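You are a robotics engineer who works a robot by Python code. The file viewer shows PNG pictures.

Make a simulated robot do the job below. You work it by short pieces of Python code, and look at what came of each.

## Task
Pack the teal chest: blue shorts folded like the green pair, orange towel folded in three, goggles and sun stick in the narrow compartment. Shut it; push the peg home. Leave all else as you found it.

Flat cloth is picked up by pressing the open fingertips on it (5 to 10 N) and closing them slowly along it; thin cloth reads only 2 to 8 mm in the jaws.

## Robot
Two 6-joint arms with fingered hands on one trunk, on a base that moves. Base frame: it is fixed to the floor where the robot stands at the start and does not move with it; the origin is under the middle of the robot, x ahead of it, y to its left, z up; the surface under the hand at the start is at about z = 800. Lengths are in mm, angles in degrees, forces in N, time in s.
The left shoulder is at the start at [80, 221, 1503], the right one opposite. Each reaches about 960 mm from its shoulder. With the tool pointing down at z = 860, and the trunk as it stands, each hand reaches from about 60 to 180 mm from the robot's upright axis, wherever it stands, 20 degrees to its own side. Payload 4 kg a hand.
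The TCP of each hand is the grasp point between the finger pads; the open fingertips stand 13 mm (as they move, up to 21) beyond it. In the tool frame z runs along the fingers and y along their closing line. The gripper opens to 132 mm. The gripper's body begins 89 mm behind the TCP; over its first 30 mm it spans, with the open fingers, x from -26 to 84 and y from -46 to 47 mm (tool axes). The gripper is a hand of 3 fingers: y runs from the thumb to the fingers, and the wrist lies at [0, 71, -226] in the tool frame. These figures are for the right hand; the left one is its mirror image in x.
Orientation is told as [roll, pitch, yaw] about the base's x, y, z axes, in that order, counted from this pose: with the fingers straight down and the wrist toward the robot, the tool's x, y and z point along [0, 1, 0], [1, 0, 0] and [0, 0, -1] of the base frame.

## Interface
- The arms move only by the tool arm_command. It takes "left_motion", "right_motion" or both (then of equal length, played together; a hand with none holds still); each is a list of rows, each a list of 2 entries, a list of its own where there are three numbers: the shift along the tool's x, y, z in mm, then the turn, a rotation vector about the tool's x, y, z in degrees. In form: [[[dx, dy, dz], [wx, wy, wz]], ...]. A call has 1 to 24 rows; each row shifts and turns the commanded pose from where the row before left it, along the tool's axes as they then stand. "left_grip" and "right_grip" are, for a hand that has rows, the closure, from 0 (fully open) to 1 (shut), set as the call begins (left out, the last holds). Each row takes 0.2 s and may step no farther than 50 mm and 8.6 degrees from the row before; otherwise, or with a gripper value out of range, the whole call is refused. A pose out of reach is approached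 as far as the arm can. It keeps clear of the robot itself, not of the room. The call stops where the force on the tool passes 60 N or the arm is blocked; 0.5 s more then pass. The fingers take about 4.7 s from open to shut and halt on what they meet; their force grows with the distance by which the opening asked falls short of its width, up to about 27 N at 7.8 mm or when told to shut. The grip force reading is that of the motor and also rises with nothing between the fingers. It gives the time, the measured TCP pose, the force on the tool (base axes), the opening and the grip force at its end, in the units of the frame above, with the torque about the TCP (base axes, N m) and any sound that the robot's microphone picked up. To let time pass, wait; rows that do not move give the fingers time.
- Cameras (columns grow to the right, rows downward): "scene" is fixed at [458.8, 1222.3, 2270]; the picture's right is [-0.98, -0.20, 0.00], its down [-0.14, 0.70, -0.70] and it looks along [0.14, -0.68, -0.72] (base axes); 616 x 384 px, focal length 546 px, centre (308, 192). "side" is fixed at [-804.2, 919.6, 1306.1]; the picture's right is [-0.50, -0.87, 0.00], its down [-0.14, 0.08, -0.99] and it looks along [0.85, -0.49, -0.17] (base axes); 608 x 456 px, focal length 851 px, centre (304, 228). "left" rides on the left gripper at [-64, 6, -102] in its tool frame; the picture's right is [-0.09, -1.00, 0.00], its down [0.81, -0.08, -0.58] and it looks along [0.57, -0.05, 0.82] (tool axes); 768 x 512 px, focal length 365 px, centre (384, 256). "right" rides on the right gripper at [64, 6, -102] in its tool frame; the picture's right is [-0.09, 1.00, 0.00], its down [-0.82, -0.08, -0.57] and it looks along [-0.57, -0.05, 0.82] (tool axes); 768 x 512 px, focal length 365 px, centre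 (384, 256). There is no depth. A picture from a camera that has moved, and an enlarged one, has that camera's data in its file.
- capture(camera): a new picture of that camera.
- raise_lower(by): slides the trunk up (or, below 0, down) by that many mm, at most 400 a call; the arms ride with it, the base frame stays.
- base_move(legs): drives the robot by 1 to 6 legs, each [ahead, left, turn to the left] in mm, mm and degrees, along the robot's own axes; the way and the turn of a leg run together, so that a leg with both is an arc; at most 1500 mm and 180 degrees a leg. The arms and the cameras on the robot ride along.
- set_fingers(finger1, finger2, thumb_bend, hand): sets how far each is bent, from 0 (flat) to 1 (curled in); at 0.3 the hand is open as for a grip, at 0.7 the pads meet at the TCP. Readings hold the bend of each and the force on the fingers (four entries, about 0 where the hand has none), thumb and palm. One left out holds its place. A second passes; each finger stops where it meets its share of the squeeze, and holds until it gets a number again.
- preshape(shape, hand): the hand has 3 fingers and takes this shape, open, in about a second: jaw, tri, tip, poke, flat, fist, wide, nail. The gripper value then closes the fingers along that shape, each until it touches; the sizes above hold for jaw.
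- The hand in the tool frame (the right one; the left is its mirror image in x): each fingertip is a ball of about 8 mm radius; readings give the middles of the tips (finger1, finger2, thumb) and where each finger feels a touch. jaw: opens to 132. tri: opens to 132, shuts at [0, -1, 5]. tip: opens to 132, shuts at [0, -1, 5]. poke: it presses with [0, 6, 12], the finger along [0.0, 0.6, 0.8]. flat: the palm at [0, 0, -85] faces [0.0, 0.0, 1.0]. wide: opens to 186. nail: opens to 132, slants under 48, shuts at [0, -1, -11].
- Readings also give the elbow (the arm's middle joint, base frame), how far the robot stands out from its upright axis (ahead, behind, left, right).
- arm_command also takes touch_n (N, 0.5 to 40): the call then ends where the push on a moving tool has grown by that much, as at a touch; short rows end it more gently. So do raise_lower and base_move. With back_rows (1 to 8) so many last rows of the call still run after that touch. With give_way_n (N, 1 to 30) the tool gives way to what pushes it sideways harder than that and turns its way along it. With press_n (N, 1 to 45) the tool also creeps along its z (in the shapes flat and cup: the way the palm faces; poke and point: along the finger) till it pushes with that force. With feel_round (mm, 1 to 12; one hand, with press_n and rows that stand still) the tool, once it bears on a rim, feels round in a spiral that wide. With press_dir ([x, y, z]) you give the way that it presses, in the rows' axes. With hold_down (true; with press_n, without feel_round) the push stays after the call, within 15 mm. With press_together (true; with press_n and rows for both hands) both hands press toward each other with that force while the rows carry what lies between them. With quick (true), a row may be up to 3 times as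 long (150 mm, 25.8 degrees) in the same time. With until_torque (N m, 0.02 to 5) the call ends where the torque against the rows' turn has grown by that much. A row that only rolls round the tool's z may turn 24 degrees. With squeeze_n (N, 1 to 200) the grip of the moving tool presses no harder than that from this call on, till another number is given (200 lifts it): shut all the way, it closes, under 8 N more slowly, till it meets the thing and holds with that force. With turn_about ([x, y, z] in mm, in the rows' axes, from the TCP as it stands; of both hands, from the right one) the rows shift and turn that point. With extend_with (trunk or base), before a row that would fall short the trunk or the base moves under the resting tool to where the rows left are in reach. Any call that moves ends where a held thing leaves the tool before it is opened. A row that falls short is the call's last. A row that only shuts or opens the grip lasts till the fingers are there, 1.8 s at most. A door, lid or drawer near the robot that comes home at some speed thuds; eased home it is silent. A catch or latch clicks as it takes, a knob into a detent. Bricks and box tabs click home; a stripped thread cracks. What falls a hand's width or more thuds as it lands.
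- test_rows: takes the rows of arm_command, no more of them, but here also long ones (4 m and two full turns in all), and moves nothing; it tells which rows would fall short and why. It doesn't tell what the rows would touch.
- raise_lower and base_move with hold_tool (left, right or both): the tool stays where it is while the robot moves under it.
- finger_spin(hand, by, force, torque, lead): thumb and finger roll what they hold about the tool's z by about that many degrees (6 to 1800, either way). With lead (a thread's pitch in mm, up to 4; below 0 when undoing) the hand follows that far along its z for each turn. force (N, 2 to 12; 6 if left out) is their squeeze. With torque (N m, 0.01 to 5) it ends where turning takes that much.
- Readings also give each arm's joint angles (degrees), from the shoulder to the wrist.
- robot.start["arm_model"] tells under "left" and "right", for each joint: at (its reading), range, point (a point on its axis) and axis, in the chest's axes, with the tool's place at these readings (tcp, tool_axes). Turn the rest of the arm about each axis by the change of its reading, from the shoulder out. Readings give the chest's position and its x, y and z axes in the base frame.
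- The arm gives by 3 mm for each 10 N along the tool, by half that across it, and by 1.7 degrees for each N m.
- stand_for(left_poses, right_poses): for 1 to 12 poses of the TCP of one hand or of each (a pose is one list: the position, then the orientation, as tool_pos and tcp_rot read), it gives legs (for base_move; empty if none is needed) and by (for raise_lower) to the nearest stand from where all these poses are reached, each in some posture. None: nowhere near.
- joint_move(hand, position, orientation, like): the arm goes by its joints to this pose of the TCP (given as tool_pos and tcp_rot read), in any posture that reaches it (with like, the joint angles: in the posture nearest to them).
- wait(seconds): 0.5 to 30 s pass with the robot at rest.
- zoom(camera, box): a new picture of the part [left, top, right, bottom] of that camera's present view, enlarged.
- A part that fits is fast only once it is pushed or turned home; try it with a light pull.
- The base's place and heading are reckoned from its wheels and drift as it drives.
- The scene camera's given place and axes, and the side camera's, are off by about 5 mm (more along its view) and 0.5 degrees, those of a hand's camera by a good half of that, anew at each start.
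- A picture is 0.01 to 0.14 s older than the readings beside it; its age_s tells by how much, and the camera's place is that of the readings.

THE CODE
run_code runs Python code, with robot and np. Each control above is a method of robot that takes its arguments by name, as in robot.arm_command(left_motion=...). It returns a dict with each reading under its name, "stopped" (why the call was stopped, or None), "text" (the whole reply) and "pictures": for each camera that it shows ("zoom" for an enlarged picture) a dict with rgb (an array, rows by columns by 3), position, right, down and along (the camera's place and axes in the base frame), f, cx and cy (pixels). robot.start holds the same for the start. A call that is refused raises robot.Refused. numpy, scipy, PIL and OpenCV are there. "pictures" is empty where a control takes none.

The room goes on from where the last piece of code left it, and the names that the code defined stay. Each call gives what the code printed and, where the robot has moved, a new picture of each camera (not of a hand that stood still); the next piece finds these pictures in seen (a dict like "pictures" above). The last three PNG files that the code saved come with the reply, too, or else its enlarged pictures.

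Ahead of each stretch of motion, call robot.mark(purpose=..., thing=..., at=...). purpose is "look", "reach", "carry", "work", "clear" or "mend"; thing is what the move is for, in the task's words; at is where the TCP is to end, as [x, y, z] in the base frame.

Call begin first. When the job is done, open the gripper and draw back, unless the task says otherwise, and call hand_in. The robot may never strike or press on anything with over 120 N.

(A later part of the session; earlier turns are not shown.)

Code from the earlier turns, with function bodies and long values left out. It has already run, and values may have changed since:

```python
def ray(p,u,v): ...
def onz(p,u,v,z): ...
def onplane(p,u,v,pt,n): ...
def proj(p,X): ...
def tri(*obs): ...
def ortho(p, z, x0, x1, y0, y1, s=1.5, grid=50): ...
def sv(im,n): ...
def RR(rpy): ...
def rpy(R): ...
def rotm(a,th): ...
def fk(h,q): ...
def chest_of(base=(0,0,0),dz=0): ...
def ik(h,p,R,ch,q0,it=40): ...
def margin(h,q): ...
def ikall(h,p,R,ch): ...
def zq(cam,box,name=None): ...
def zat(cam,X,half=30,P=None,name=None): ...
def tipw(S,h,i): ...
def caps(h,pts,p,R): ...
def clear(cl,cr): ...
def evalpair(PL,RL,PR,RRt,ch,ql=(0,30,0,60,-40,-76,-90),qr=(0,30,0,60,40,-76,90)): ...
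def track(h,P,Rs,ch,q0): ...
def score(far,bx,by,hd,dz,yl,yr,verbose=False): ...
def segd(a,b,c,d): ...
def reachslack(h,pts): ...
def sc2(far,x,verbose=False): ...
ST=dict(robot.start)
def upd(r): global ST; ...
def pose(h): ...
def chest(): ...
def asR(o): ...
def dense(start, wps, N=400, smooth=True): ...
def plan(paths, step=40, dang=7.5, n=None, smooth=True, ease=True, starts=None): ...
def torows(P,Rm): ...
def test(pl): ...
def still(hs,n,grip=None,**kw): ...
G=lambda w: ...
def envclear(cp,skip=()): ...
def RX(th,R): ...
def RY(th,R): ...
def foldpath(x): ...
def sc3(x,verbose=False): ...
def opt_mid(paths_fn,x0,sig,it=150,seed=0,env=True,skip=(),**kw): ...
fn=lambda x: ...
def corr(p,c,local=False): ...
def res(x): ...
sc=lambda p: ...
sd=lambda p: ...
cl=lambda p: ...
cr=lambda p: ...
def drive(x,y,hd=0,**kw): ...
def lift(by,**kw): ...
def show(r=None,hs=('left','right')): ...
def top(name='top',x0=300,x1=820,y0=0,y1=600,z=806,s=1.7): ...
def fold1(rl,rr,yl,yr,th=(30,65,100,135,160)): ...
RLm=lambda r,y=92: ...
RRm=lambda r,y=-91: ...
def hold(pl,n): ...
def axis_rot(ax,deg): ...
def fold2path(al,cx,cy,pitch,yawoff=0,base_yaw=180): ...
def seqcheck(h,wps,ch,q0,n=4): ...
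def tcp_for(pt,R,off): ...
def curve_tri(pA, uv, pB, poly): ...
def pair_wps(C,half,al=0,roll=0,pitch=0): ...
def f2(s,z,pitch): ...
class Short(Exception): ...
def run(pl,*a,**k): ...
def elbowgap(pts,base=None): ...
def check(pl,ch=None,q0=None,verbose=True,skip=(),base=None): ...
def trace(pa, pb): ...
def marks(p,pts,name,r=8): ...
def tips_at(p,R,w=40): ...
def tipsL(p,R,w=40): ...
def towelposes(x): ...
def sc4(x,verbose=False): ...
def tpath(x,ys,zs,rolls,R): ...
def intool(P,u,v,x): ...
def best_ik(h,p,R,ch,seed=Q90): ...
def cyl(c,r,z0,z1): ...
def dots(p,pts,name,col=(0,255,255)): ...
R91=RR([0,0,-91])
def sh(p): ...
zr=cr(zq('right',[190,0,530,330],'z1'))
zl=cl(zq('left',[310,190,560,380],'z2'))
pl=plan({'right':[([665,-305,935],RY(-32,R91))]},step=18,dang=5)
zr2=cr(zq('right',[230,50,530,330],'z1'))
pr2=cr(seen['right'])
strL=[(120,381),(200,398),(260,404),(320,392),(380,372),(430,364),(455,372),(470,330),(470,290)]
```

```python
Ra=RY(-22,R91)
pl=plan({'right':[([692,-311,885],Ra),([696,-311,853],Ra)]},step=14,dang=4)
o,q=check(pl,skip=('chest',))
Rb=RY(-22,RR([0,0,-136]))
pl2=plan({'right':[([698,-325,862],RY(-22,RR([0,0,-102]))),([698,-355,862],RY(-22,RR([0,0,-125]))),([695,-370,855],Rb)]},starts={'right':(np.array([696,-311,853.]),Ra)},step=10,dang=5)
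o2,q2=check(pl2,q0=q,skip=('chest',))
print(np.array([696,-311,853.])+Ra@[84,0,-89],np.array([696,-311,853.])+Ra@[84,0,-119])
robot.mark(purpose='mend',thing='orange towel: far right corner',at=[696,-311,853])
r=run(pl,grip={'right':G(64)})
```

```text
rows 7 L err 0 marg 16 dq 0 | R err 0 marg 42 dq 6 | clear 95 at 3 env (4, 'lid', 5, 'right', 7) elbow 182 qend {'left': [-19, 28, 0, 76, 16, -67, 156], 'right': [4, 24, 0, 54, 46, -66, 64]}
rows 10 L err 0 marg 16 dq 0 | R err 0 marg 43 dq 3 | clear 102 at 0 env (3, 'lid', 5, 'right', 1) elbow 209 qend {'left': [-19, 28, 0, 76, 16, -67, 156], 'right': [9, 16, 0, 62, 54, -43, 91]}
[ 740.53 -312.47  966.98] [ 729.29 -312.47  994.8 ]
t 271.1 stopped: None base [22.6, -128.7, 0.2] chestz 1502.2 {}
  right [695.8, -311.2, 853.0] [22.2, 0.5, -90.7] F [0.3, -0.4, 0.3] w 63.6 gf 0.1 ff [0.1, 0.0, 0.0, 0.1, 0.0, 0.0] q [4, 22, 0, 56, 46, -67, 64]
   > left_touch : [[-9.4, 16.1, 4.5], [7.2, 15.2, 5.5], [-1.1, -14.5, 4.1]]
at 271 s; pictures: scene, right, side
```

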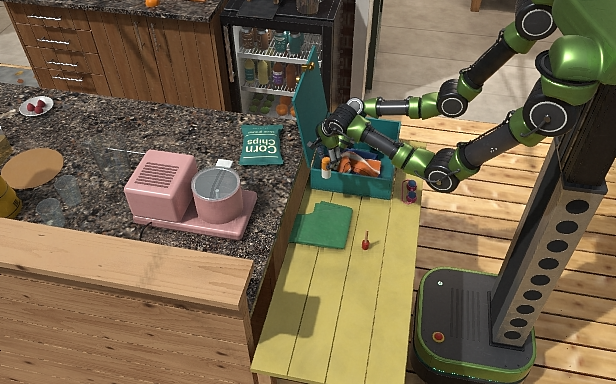

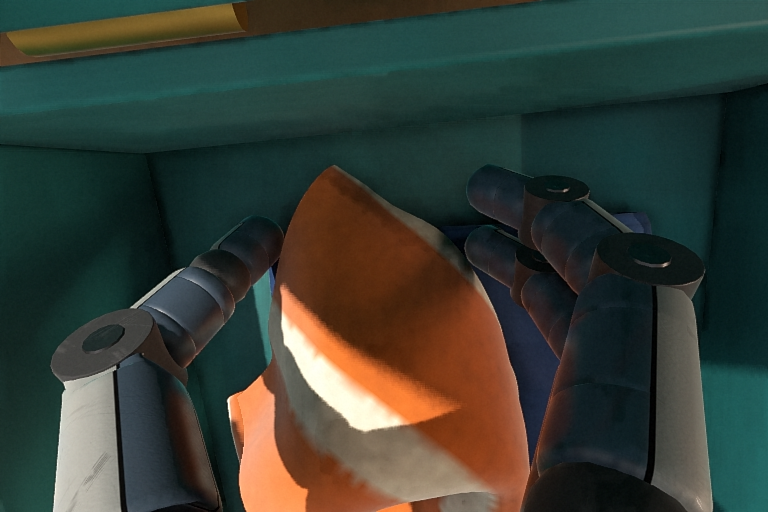

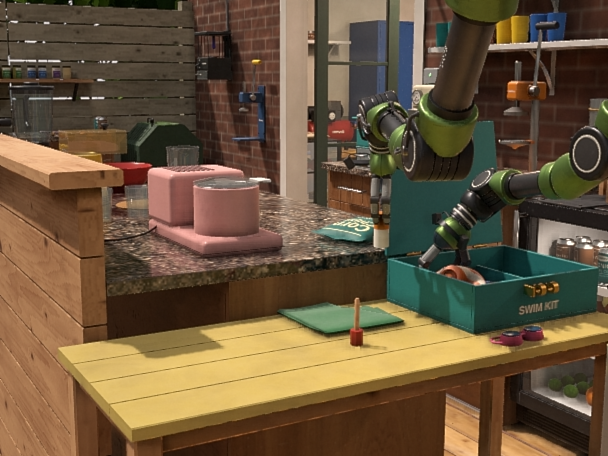

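```python
r=still(['right'],3,grip={'right':1})
if ST['right_finger_force']<15: r=still(['right'],4)
```

```text
t 274.4 stopped: None base [22.6, -128.7, 0.2] chestz 1502.2 {}
  right [695.6, -310.8, 852.8] [22.3, 0.4, -90.8] F [0.3, -0.5, 0.3] w 1.6 gf 27.1 ff [0.0, 0.0, 0.0, 0.0, 0.0, 0.0] q [4, 22, 0, 56, 46, -67, 64]
   > left_mean force : [0.56, -0.31, -0.8]
   > left_touch : [[-9.4, 15.4, 5.1], [7.4, 15.1, 5.4], [-1.3, -15.1, 4.7]]
   > right_mean force : [0.24, -0.37, 0.19]
at 275 s; pictures: scene, right, side
```

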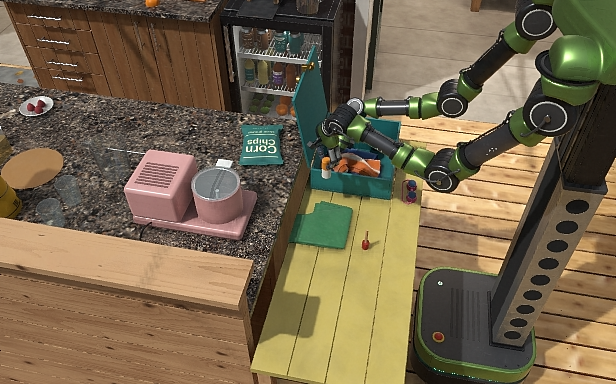

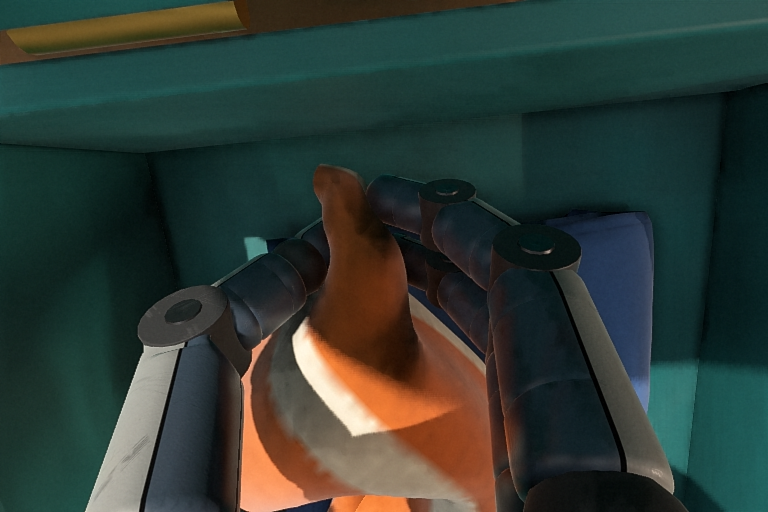

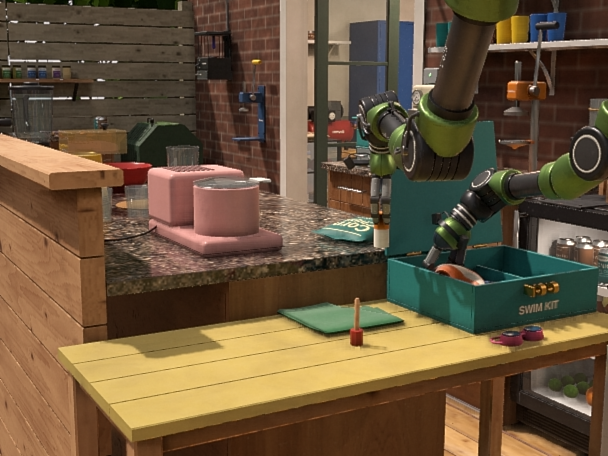

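```python
zl=cl(zq('left',[380,170,590,310],'z2'))
zc=sh(sc(zq('scene',[320,145,384,185],'z3')))
zr3=cr(zq('right',[260,130,470,340],'z1'))
```

```text
at 275 s; pictures: z2.png, z3.png, z1.png
```

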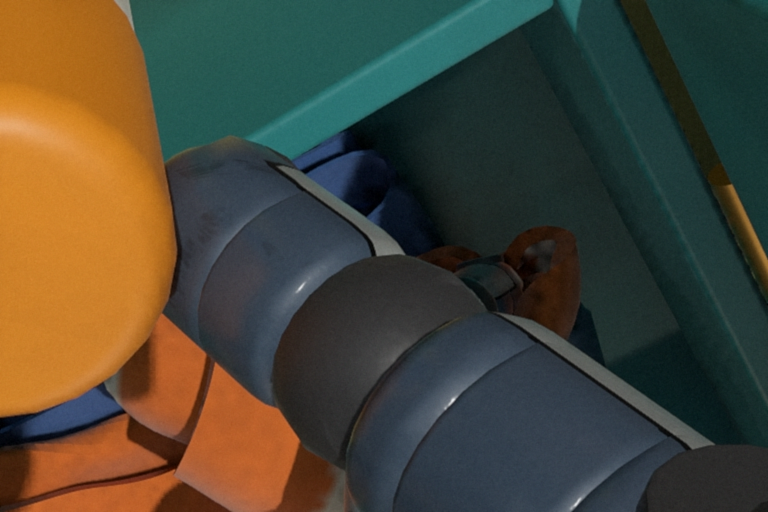

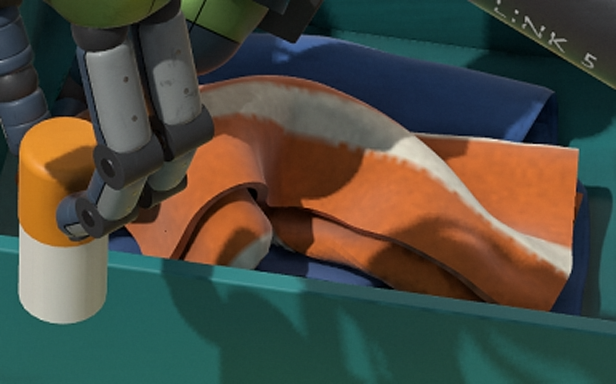

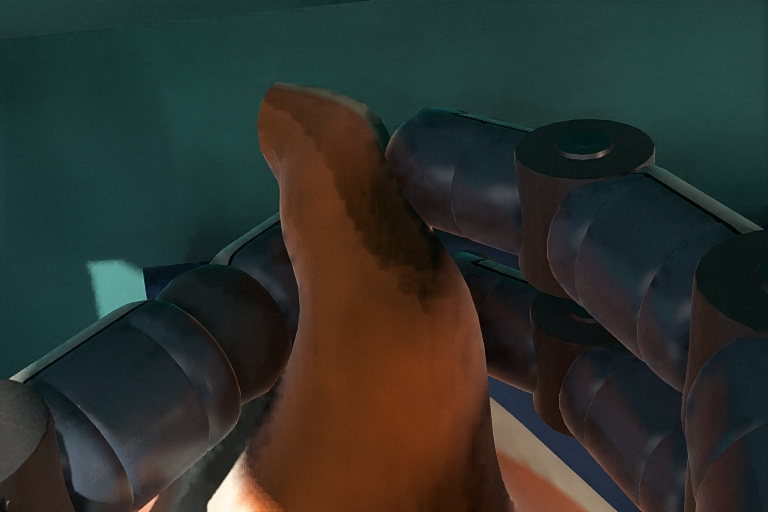

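```python
pl2=plan({'right':[([698,-325,862],RY(-22,RR([0,0,-102]))),([698,-358,863],RY(-22,RR([0,0,-125]))),([696,-378,857],RY(-22,RR([0,0,-138])))]},step=10,dang=5)
robot.mark(purpose='mend',thing='orange towel: far right corner',at=[696,-378,857])
r=run(pl2)
zl=cl(zq('left',[310,190,560,380],'z2'))
zc=sh(sc(zq('scene',[320,145,384,185],'z3')))
```

```text
t 277.4 stopped: None base [22.6, -128.7, 0.2] chestz 1502.3 {}
  right [696.1, -378.7, 856.7] [14.9, 16.2, -136.0] F [0.3, -0.2, 0.3] w 1.6 gf 27.3 ff [0.1, 0.0, 0.1, 0.0, 0.0, 0.0] q [10, 15, 0, 64, 54, -43, 93]
   > left_touch : [[-8.7, 16.4, 5.1], [6.7, 15.0, 5.6], [-0.8, -15.3, 4.4]]
at 277 s; pictures: scene, right, side, z2.png, z3.png
```

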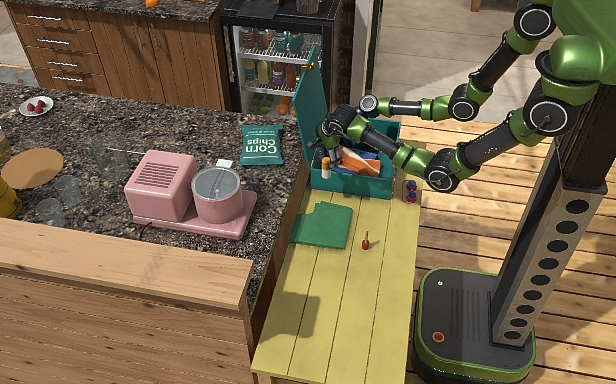

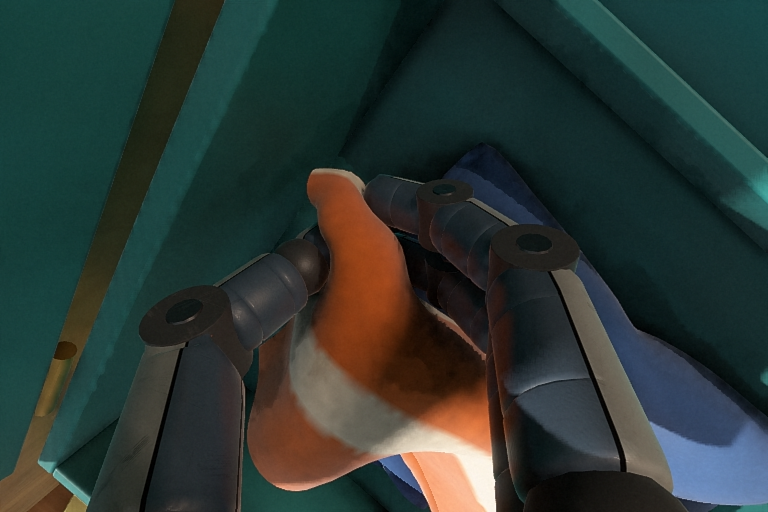

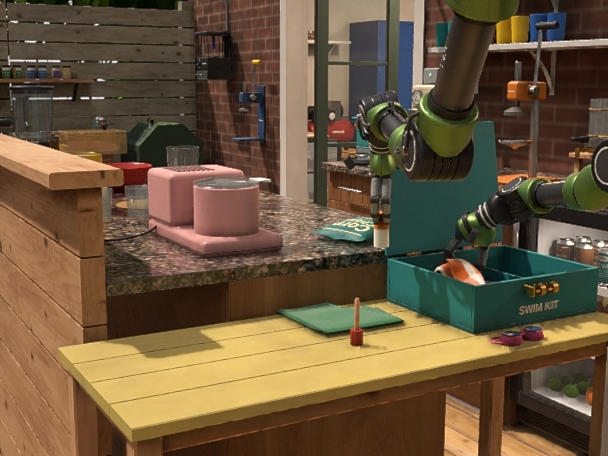

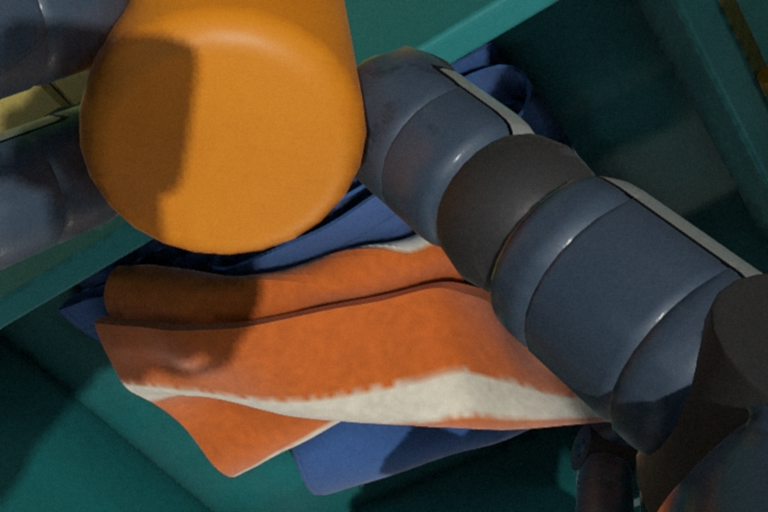

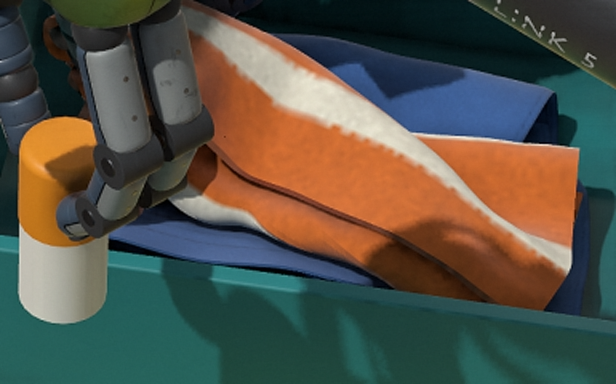

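```python
robot.mark(purpose='clear',thing='orange towel',at=[655,-320,945])
r=still(['right'],2,grip={'right':G(48)})
pl=plan({'right':[([690,-376,900],RY(-24,RR([0,0,-132]))),([672,-350,935],RY(-28,RR([0,0,-110]))),([658,-320,942],RY(-30,R91))]},step=20,dang=7)
o,q=check(pl,skip=('chest',))
r=run(pl)
zl=cl(zq('left',[310,190,560,380],'z2'))
zc=sh(sc(zq('scene',[320,145,384,185],'z3')))
```

```text
t 278.7 stopped: None base [22.6, -128.7, 0.2] chestz 1502.2 {}
  right [696.0, -378.2, 856.7] [14.9, 16.2, -136.2] F [0.6, -0.2, 0.1] w 49.2 gf 0.0 ff [0.1, 0.0, 0.0, 0.1, 0.0, 0.0] q [10, 15, 0, 64, 54, -42, 94]
   > left_mean force : [0.6, -0.35, -0.79]
   > left_touch : [[-9.3, 16.0, 5.3], [7.5, 15.7, 5.1], [-1.3, -15.1, 3.6]]
   > right_mean force : [0.45, -0.19, 0.27]
rows 9 L err 0 marg 16 dq 0 | R err 0 marg 40 dq 5 | clear 115 at 9 env (18, 'lid', 4, 'right', 2) elbow 173 qend {'left': [-19, 28, 0, 76, 16, -67, 156], 'right': [6, 10, 0, 86, 44, -75, 71]}
t 281.1 stopped: None base [22.6, -128.7, 0.2] chestz 1502.2 {}
  right [658.1, -319.6, 942.6] [30.2, 0.3, -90.6] F [0.6, -0.4, 0.2] w 48.8 gf 0.0 ff [0.0, 0.0, 0.0, 0.1, 0.1, 0.0] q [6, 9, 0, 87, 44, -75, 70]
   > left_touch : [[-8.8, 15.8, 5.4], [6.8, 14.4, 5.6], [-0.9, -15.2, 3.8]]
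at 281 s; pictures: scene, right, side, z2.png, z3.png
```

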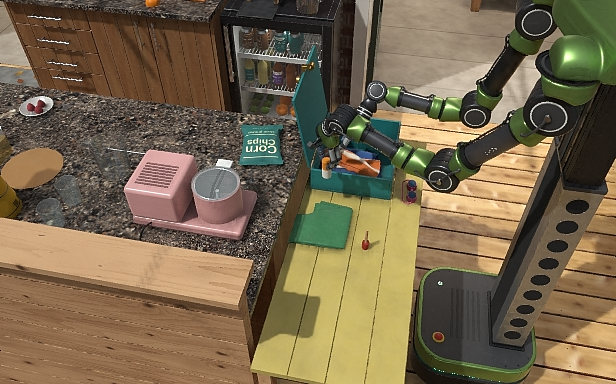

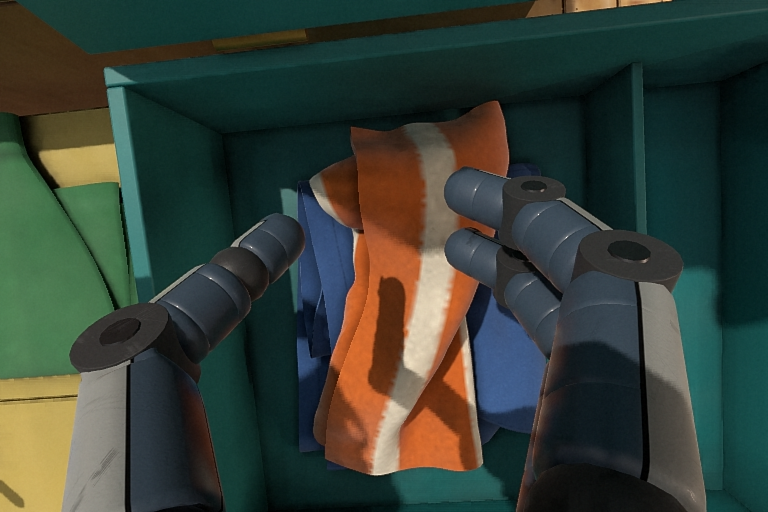

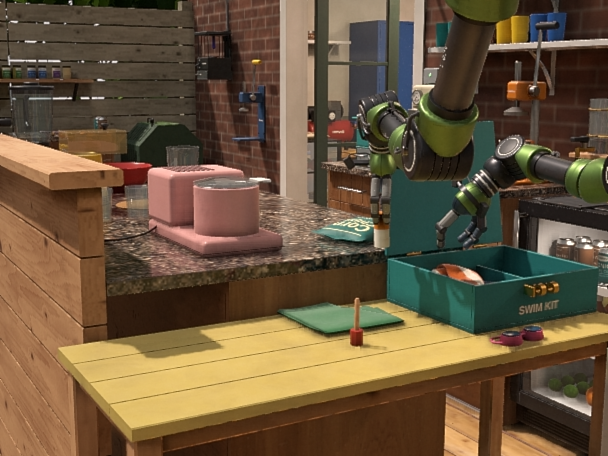

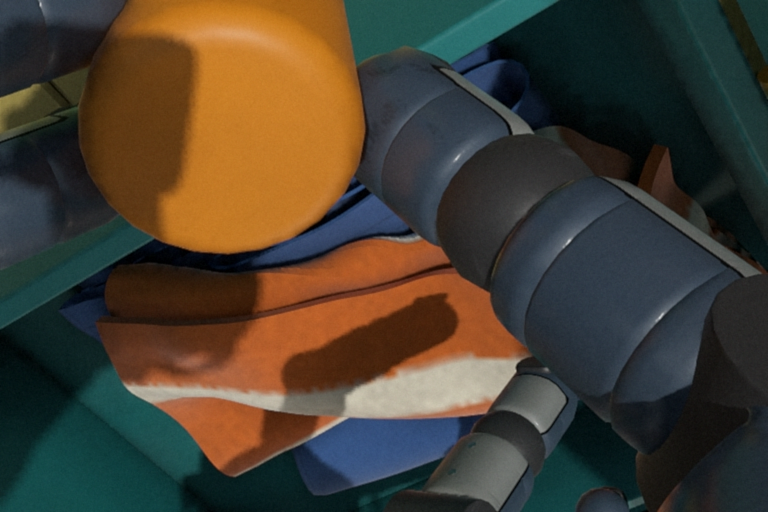

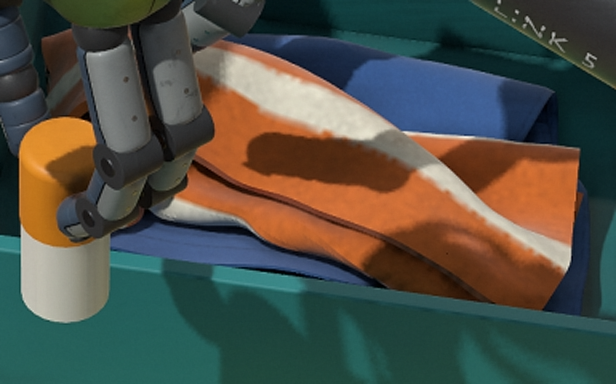

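```python
pr3=cr(seen['right'])
zr=cr(zq('right',[250,80,560,287],'z1'))
zr_b=cr(zq('right',[250,275,560,482],'z4'))
zs=sd(zq('side',[425,245,515,312],'z5'))
flapC=[(190,155),(240,183),(300,203),(360,228),(420,258),(490,300)]
foldC=[(150,210),(200,227),(245,228),(290,248),(340,265),(380,287)]
str1C=[(198,75),(260,96),(320,124),(380,147),(430,178),(480,222),(520,258),(565,277)]
str2C=[(215,42),(280,65),(340,95),(400,132),(450,172),(500,215),(570,247)]
for nm,poly,uvs in [('flap',flapC,[(366,240),(367,280),(358,320),(343,360),(330,410),(326,455)]),('fold',foldC,[(353,240),(352,280),(340,330),(327,370),(315,420)]),('str+',str1C,[(424,230),(417,280),(408,330),(398,380),(380,430),(371,470)]),('str-',str2C,[(452,230),(452,280),(443,330),(420,390),(401,430),(400,468)])]:
    print(nm,[curve_tri(pr3,uv,zc,poly)[0].round().astype(int).tolist() for uv in uvs])
print('-y edge',[curve_tri(pr3,uv,zc,[(405,134),(480,140),(578,148)])[0].round().astype(int).tolist() for uv in [(467,330),(472,390),(481,465)]])
print('flap far corner',tri((pr3,351,127),(zl,662,146)))
print('far -y corner',tri((pr3,497,101),(zc,44,38)))
print('low +y corner',onz(pr3,310,181,838),tri((pr3,310,181),(zl,545,128)))
```

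```text
flap [[654, -308, 863], [630, -306, 854], [607, -298, 855], [584, -287, 857], [552, -275, 853], [520, -268, 850]]
fold [[654, -298, 837], [629, -295, 840], [598, -284, 840], [572, -272, 840], [550, -267, 860]]
str+ [[657, -340, 877], [631, -334, 876], [603, -327, 871], [574, -319, 868], [536, -304, 852], [500, -294, 838]]
str- [[656, -354, 883], [630, -352, 880], [603, -346, 874], [566, -331, 864], [534, -317, 850], [499, -313, 836]]
-y edge [[586, -366, 826], [552, -364, 840], [502, -366, 842]]
flap far corner (array([ 717.7, -305.4,  852.9]), [0.6, 0.6])
far -y corner (array([ 725.9, -390.8,  842.2]), [0.5, 0.5])
low +y corner [ 692.64 -274.97  838.  ] (array([ 690.4, -278. ,  850.9]), [0.5, 0.5])
at 281 s; pictures: z1.png, z4.png, z5.png
```

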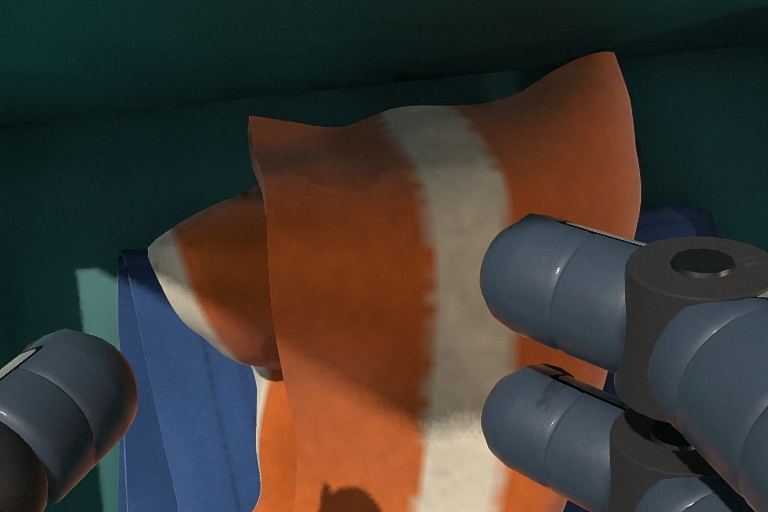

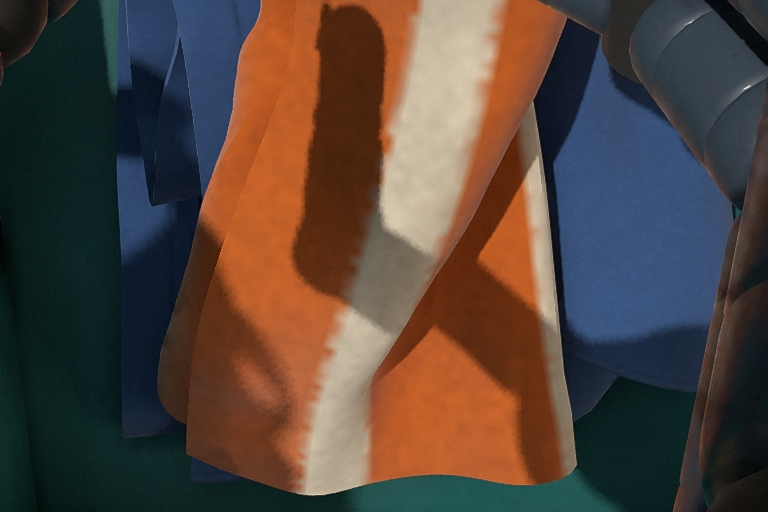

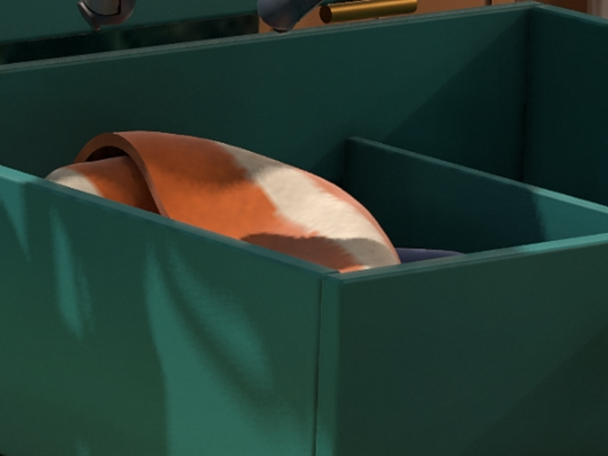

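```python
Ra=RY(-4,RR([0,0,-100]))
pl=plan({'right':[([606,-338,905],RY(-8,RR([0,0,-99]))),([601,-338,885],Ra),([600,-338,856],Ra)]},step=16,dang=5)
o,q=check(pl,skip=('chest',))
robot.mark(purpose='mend',thing='orange towel: ridge',at=[600,-338,856])
r=run(pl,grip={'right':G(60)})
sv(robot.capture(camera='right')['pictures']['right']['rgb'],'z1')
r=still(['right'],3,grip={'right':1})
if ST['right_finger_force']<15: r=still(['right'],4)
zc=sh(sc(zq('scene',[320,145,384,185],'z3')))
```

```text
rows 8 L err 0 marg 16 dq 0 | R err 0 marg 30 dq 5 | clear 115 at 0 env (63, 'lid', 4, 'right', 1) elbow 173 qend {'left': [-19, 28, 0, 76, 16, -67, 156], 'right': [7, 16, 0, 69, 41, -81, 86]}
t 283.1 stopped: None base [22.6, -128.7, 0.2] chestz 1502.3 {}
  right [599.8, -338.4, 855.9] [3.7, 0.6, -100.0] F [-0.1, -0.6, 0.5] w 60.0 gf 0.1 ff [0.0, 0.0, 0.1, 0.1, 0.0, 0.1] q [8, 15, 0, 70, 41, -82, 86]
   > left_touch : [[-9.4, 15.5, 5.9], [7.5, 14.7, 4.1], [-0.8, -15.7, 3.9]]
t 286.5 stopped: None base [22.6, -128.7, 0.2] chestz 1502.2 {}
  right [599.6, -338.3, 855.8] [3.7, 0.5, -99.9] F [-0.2, -0.7, 0.3] w 6.0 gf 26.6 ff [0.0, 0.0, 0.1, 0.0, 0.0, 0.0] q [8, 15, 0, 70, 41, -82, 86]
   > left_mean force : [0.6, -0.37, -0.81]
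   > left_touch : [[-9.3, 16.3, 5.0], [7.1, 14.8, 5.1], [-0.4, -15.1, 4.2]]
   > right_mean force : [-0.06, -0.49, 0.36]
at 287 s; pictures: scene, right, side, z1.png, z3.png
```

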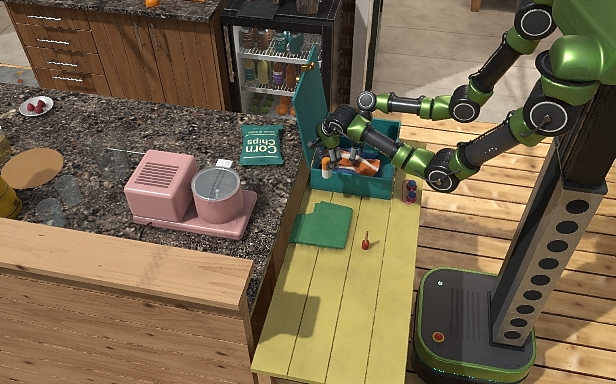

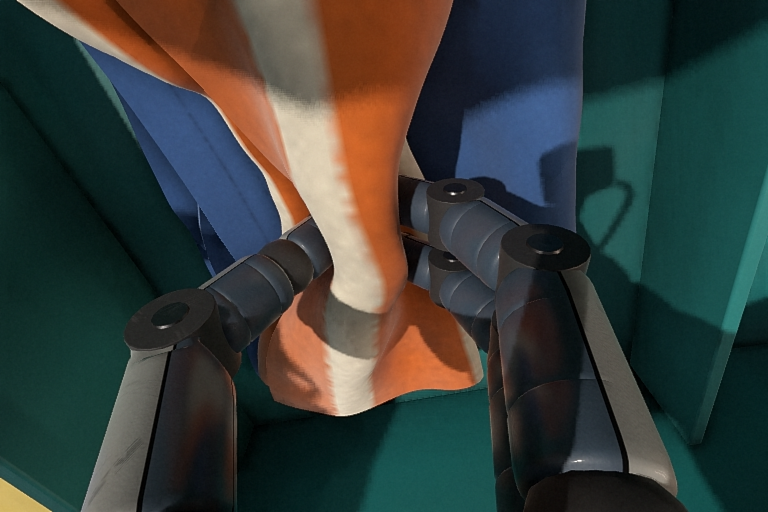

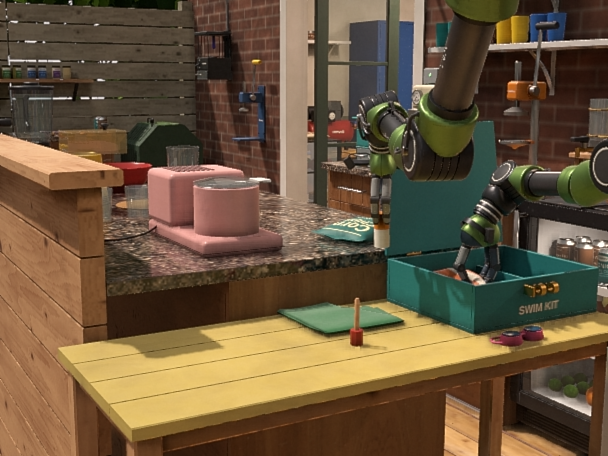

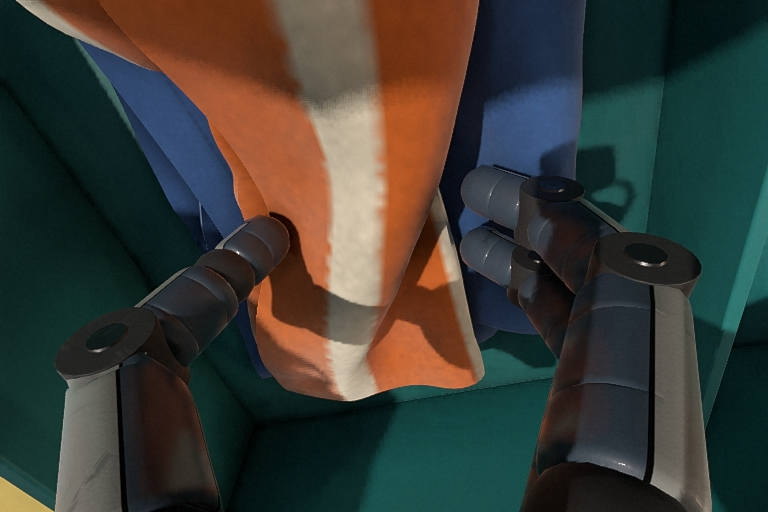

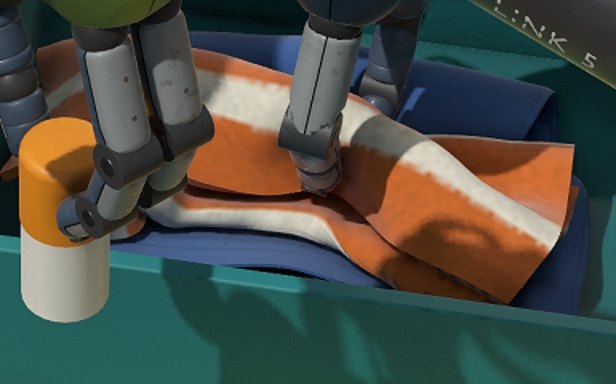

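```python
Ra=RY(0,RR([0,0,-96]))
pl=plan({'right':[([588,-337,861],RY(-2,RR([0,0,-98]))),([572,-335,857],Ra)]},step=7,dang=3)
robot.mark(purpose='mend',thing='orange towel: ridge',at=[572,-335,850])
r=run(pl)
zc=sh(sc(zq('scene',[324,145,396,190],'z3')))
zl=cl(zq('left',[290,190,560,380],'z2'))
```

```text
t 288.0 stopped: None base [22.6, -128.7, 0.2] chestz 1502.3 {}
  right [572.3, -335.1, 857.3] [0.0, 0.2, -96.3] F [1.1, -0.4, 0.4] w 6.0 gf 27.7 ff [0.0, 0.0, 0.0, 0.1, 0.1, 0.1] q [8, 14, 0, 72, 40, -87, 86]
   > left_touch : [[-8.6, 15.5, 5.5], [6.9, 14.7, 4.5], [-1.4, -14.8, 4.5]]
at 288 s; pictures: scene, right, side, z3.png, z2.png
```

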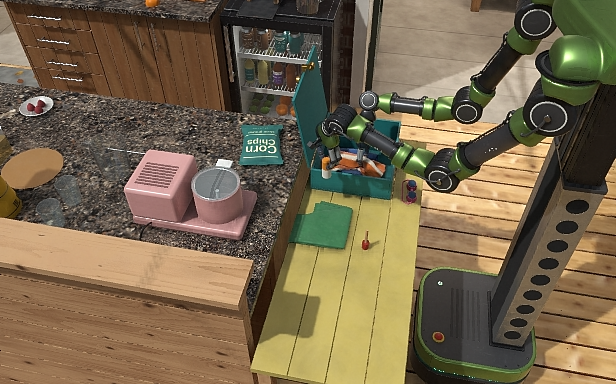

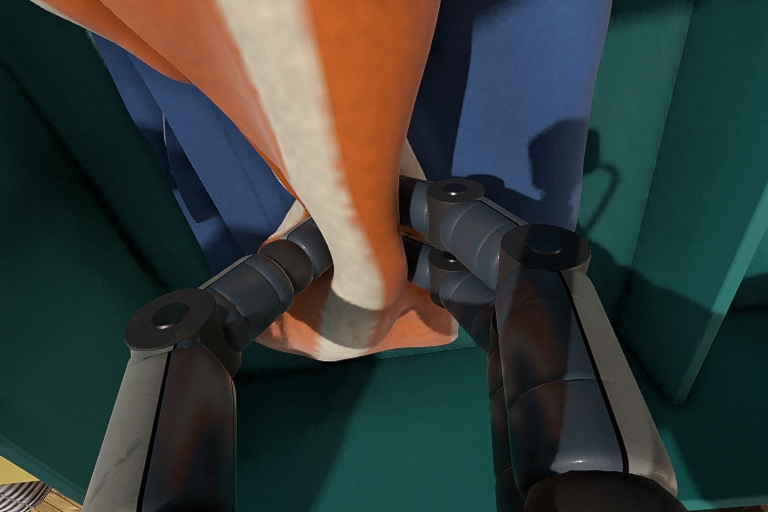

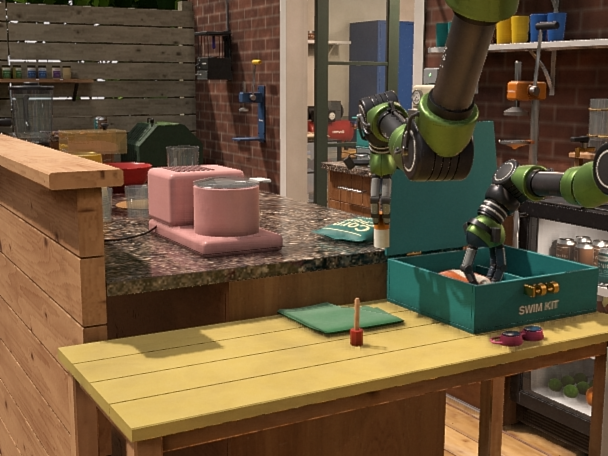

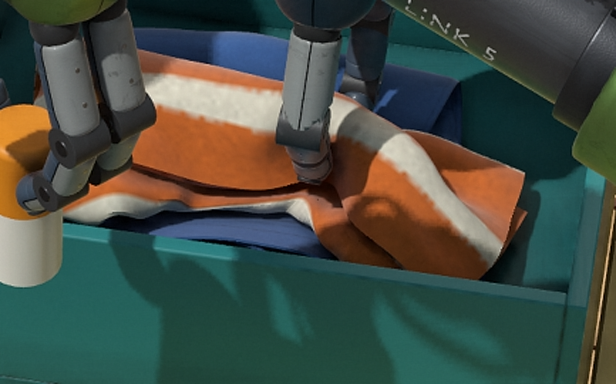

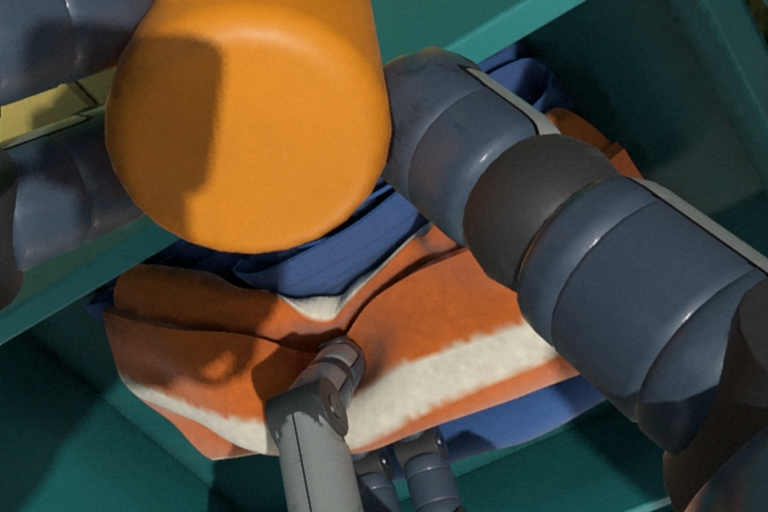

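```python
robot.mark(purpose='mend',thing='orange towel: spread the ridge',at=[572,-335,840])
r=still(['right'],7,press_n=3.5)
r=still(['right'],10,grip={'right':G(84)},press_n=3.5)
sv(robot.capture(camera='right')['pictures']['right']['rgb'],'z1')
zc=sh(sc(zq('scene',[324,145,396,190],'z3')))
zl=cl(zq('left',[290,190,560,380],'z2'))
```

```text
t 290.0 stopped: None base [22.6, -128.7, 0.2] chestz 1502.3 {}
  right [572.3, -335.0, 852.8] [0.0, 0.3, -96.3] F [0.5, -0.8, 1.3] w 6.0 gf 26.9 ff [0.0, 0.0, 0.1, 0.0, 0.1, 0.0] q [8, 14, 0, 71, 40, -87, 86]
   > left_mean force : [0.6, -0.35, -0.82]
   > left_touch : [[-8.8, 16.2, 5.2], [6.9, 15.4, 4.5], [-1.0, -15.3, 4.4]]
   > right_mean force : [0.79, -0.69, 0.88]
t 293.1 stopped: None base [22.6, -128.7, 0.2] chestz 1502.3 {}
  right [572.3, -334.8, 846.1] [0.0, 0.3, -96.2] F [0.2, -0.7, 0.4] w 82.6 gf 0.0 ff [0.0, 0.1, 0.0, 0.0, 0.1, 0.0] q [8, 14, 0, 70, 40, -86, 85]
   > left_mean force : [0.61, -0.34, -0.82]
   > left_touch : [[-9.2, 16.2, 5.0], [6.4, 15.5, 5.6], [-1.2, -15.4, 4.7]]
   > right_mean force : [0.32, -0.6, 0.57]
at 293 s; pictures: scene, right, side, z1.png, z3.png, z2.png
```

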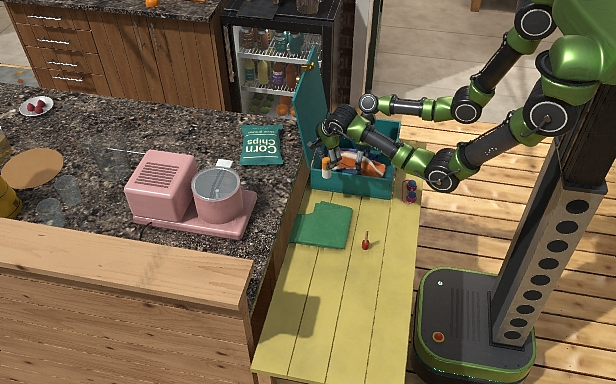

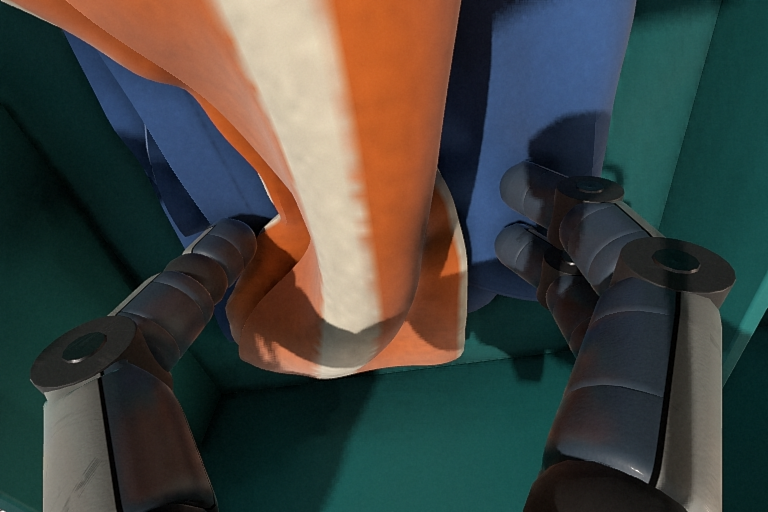

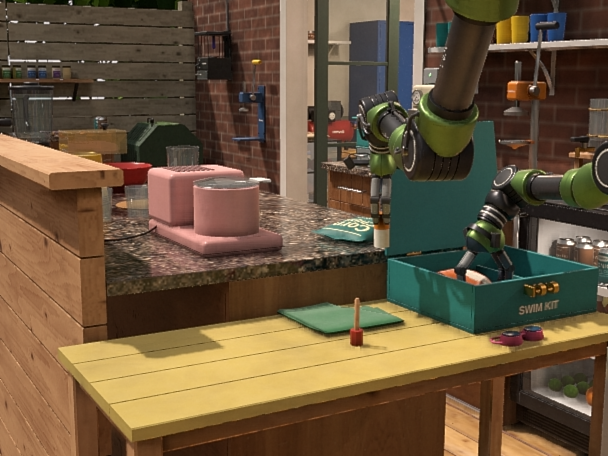

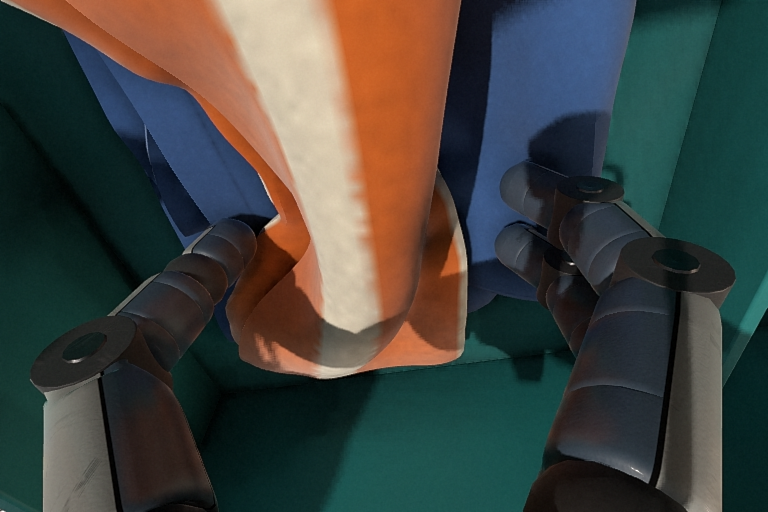

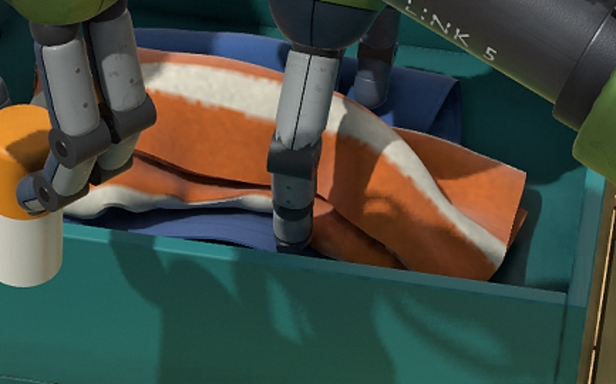

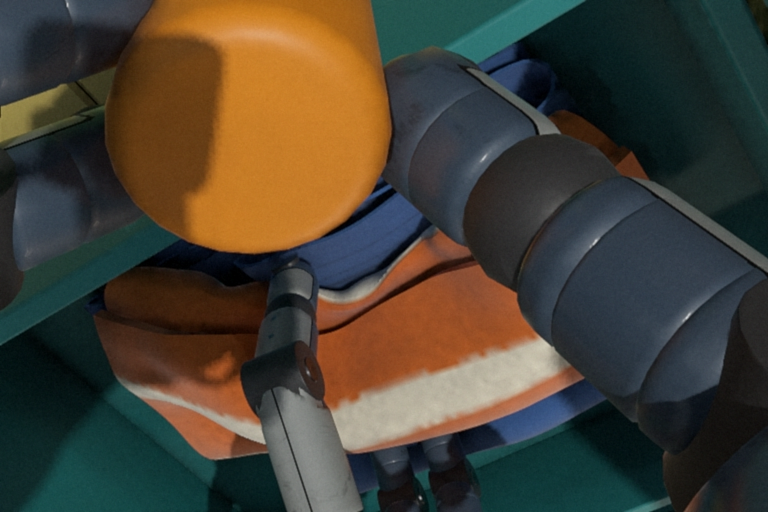

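```python
pl=plan({'right':[([574,-335,890],RY(-6,RR([0,0,-95]))),([595,-345,925],RY(-26,R91))]},step=20,dang=7)
o,q=check(pl,skip=('chest',))
robot.mark(purpose='mend',thing='orange towel: right edge',at=[595,-345,925])
r=run(pl)
pr4=cr(seen['right']) if False else cr(robot.capture(camera='right')['pictures']['right'])
zc=sh(sc(zq('scene',[324,145,396,190],'z3')))
zl=cl(zq('left',[290,190,560,380],'z2'))
```

```text
rows 6 L err 0 marg 16 dq 0 | R err 0 marg 27 dq 5 | clear 146 at 2 env (87, 'lid', 5, 'right', 1) elbow 141 qend {'left': [-19, 28, 0, 76, 16, -67, 156], 'right': [10, 3, 0, 93, 44, -81, 70]}
t 294.9 stopped: None base [22.6, -128.7, 0.2] chestz 1502.3 {}
  right [595.3, -345.1, 924.7] [26.1, 0.1, -90.9] F [0.1, -0.2, -0.3] w 82.6 gf 0.1 ff [0.0, 0.0, 0.1, 0.0, 0.0, 0.0] q [10, 2, 0, 94, 44, -81, 70]
   > left_touch : [[-8.0, 16.2, 4.8], [7.5, 14.7, 4.4], [-0.8, -15.6, 4.2]]
at 295 s; pictures: scene, right, side, z3.png, z2.png
```

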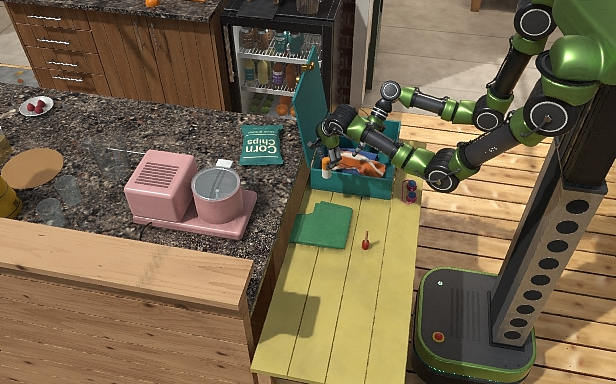

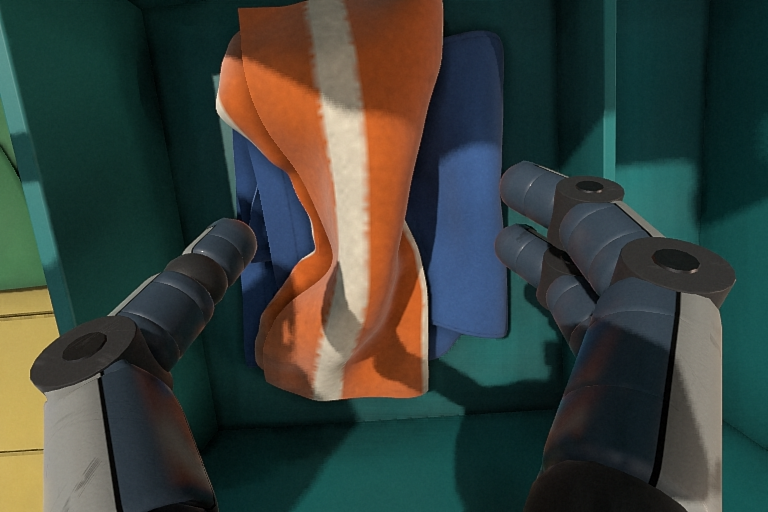

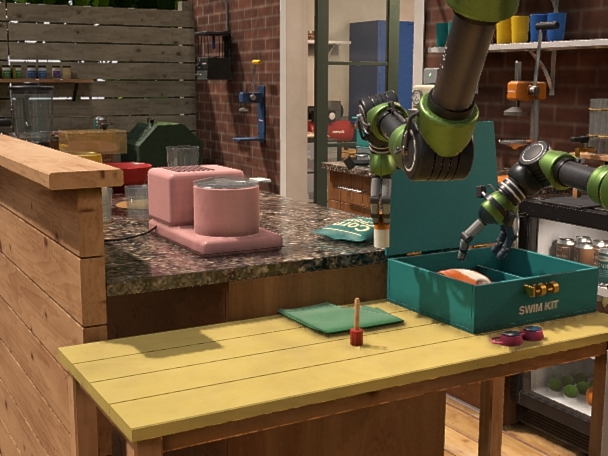

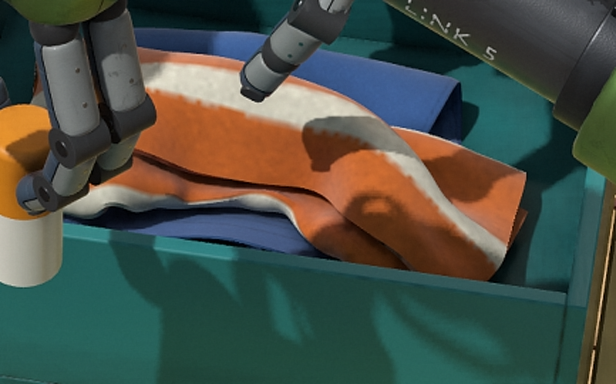

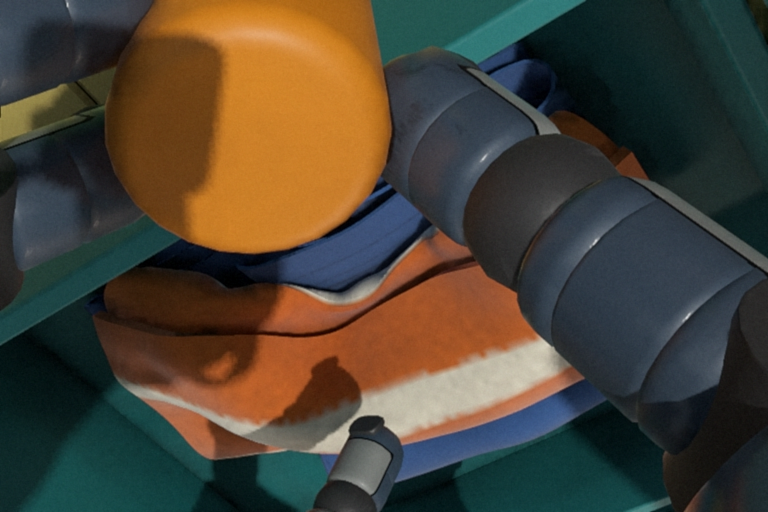

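```python
zr=cr(zq('right',[240,150,480,310],'z1'))
for uv in [(405,222),(417,245),(425,280),(428,330),(427,393)]:
    print('-y edge',uv,onz(pr4,*uv,838).round(),curve_tri(pr4,uv,zc,[(392,128),(440,138),(490,156),(526,172)]))
print('ridge -y outline',[onz(pr4,*uv,868).round().tolist() for uv in [(440,40),(420,140),(404,222),(390,300),(372,340)]])
foldC=[(75,217),(120,214),(170,208),(215,207),(260,210),(290,222),(310,245),(335,260)]
print('+y fold',[curve_tri(pr4,uv,zc,foldC)[0].round().astype(int).tolist() for uv in [(240,135),(285,172),(305,210),(313,240),(300,262),(275,295)]])
flapC=[(135,152),(190,172),(250,184),(310,190),(345,215),(380,245),(405,268)]
print('flap',[curve_tri(pr4,uv,zc,flapC)[0].round().astype(int).tolist() for uv in [(280,150),(305,185),(325,220),(331,255),(310,285),(275,320)]])
```

```text
-y edge (405, 222) [ 593. -357.  838.] (array([ 592.7, -356.9,  834.4]), np.float64(114.3))
-y edge (417, 245) [ 579. -362.  838.] (array([ 577.7, -362.8,  827.8]), np.float64(81.2))
-y edge (425, 280) [ 558. -365.  838.] (array([ 556.1, -365.7,  829.8]), np.float64(33.7))
-y edge (428, 330) [ 527. -364.  838.] (array([ 526.7, -364.5,  836.4]), np.float64(0.2))
-y edge (427, 393) [ 487. -360.  838.] (array([ 479.3, -360.7,  825.3]), np.float64(0.2))
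ridge -y outline [[675.0, -380.0, 868.0], [633.0, -367.0, 868.0], [595.0, -356.0, 868.0], [557.0, -345.0, 868.0], [536.0, -334.0, 868.0]]
+y fold [[648, -274, 849], [628, -292, 839], [606, -300, 836], [588, -302, 834], [575, -292, 835], [557, -275, 837]]
flap [[637, -298, 860], [619, -305, 849], [599, -312, 841], [579, -313, 841], [564, -300, 847], [547, -279, 854]]
at 295 s; pictures: z1.png
```

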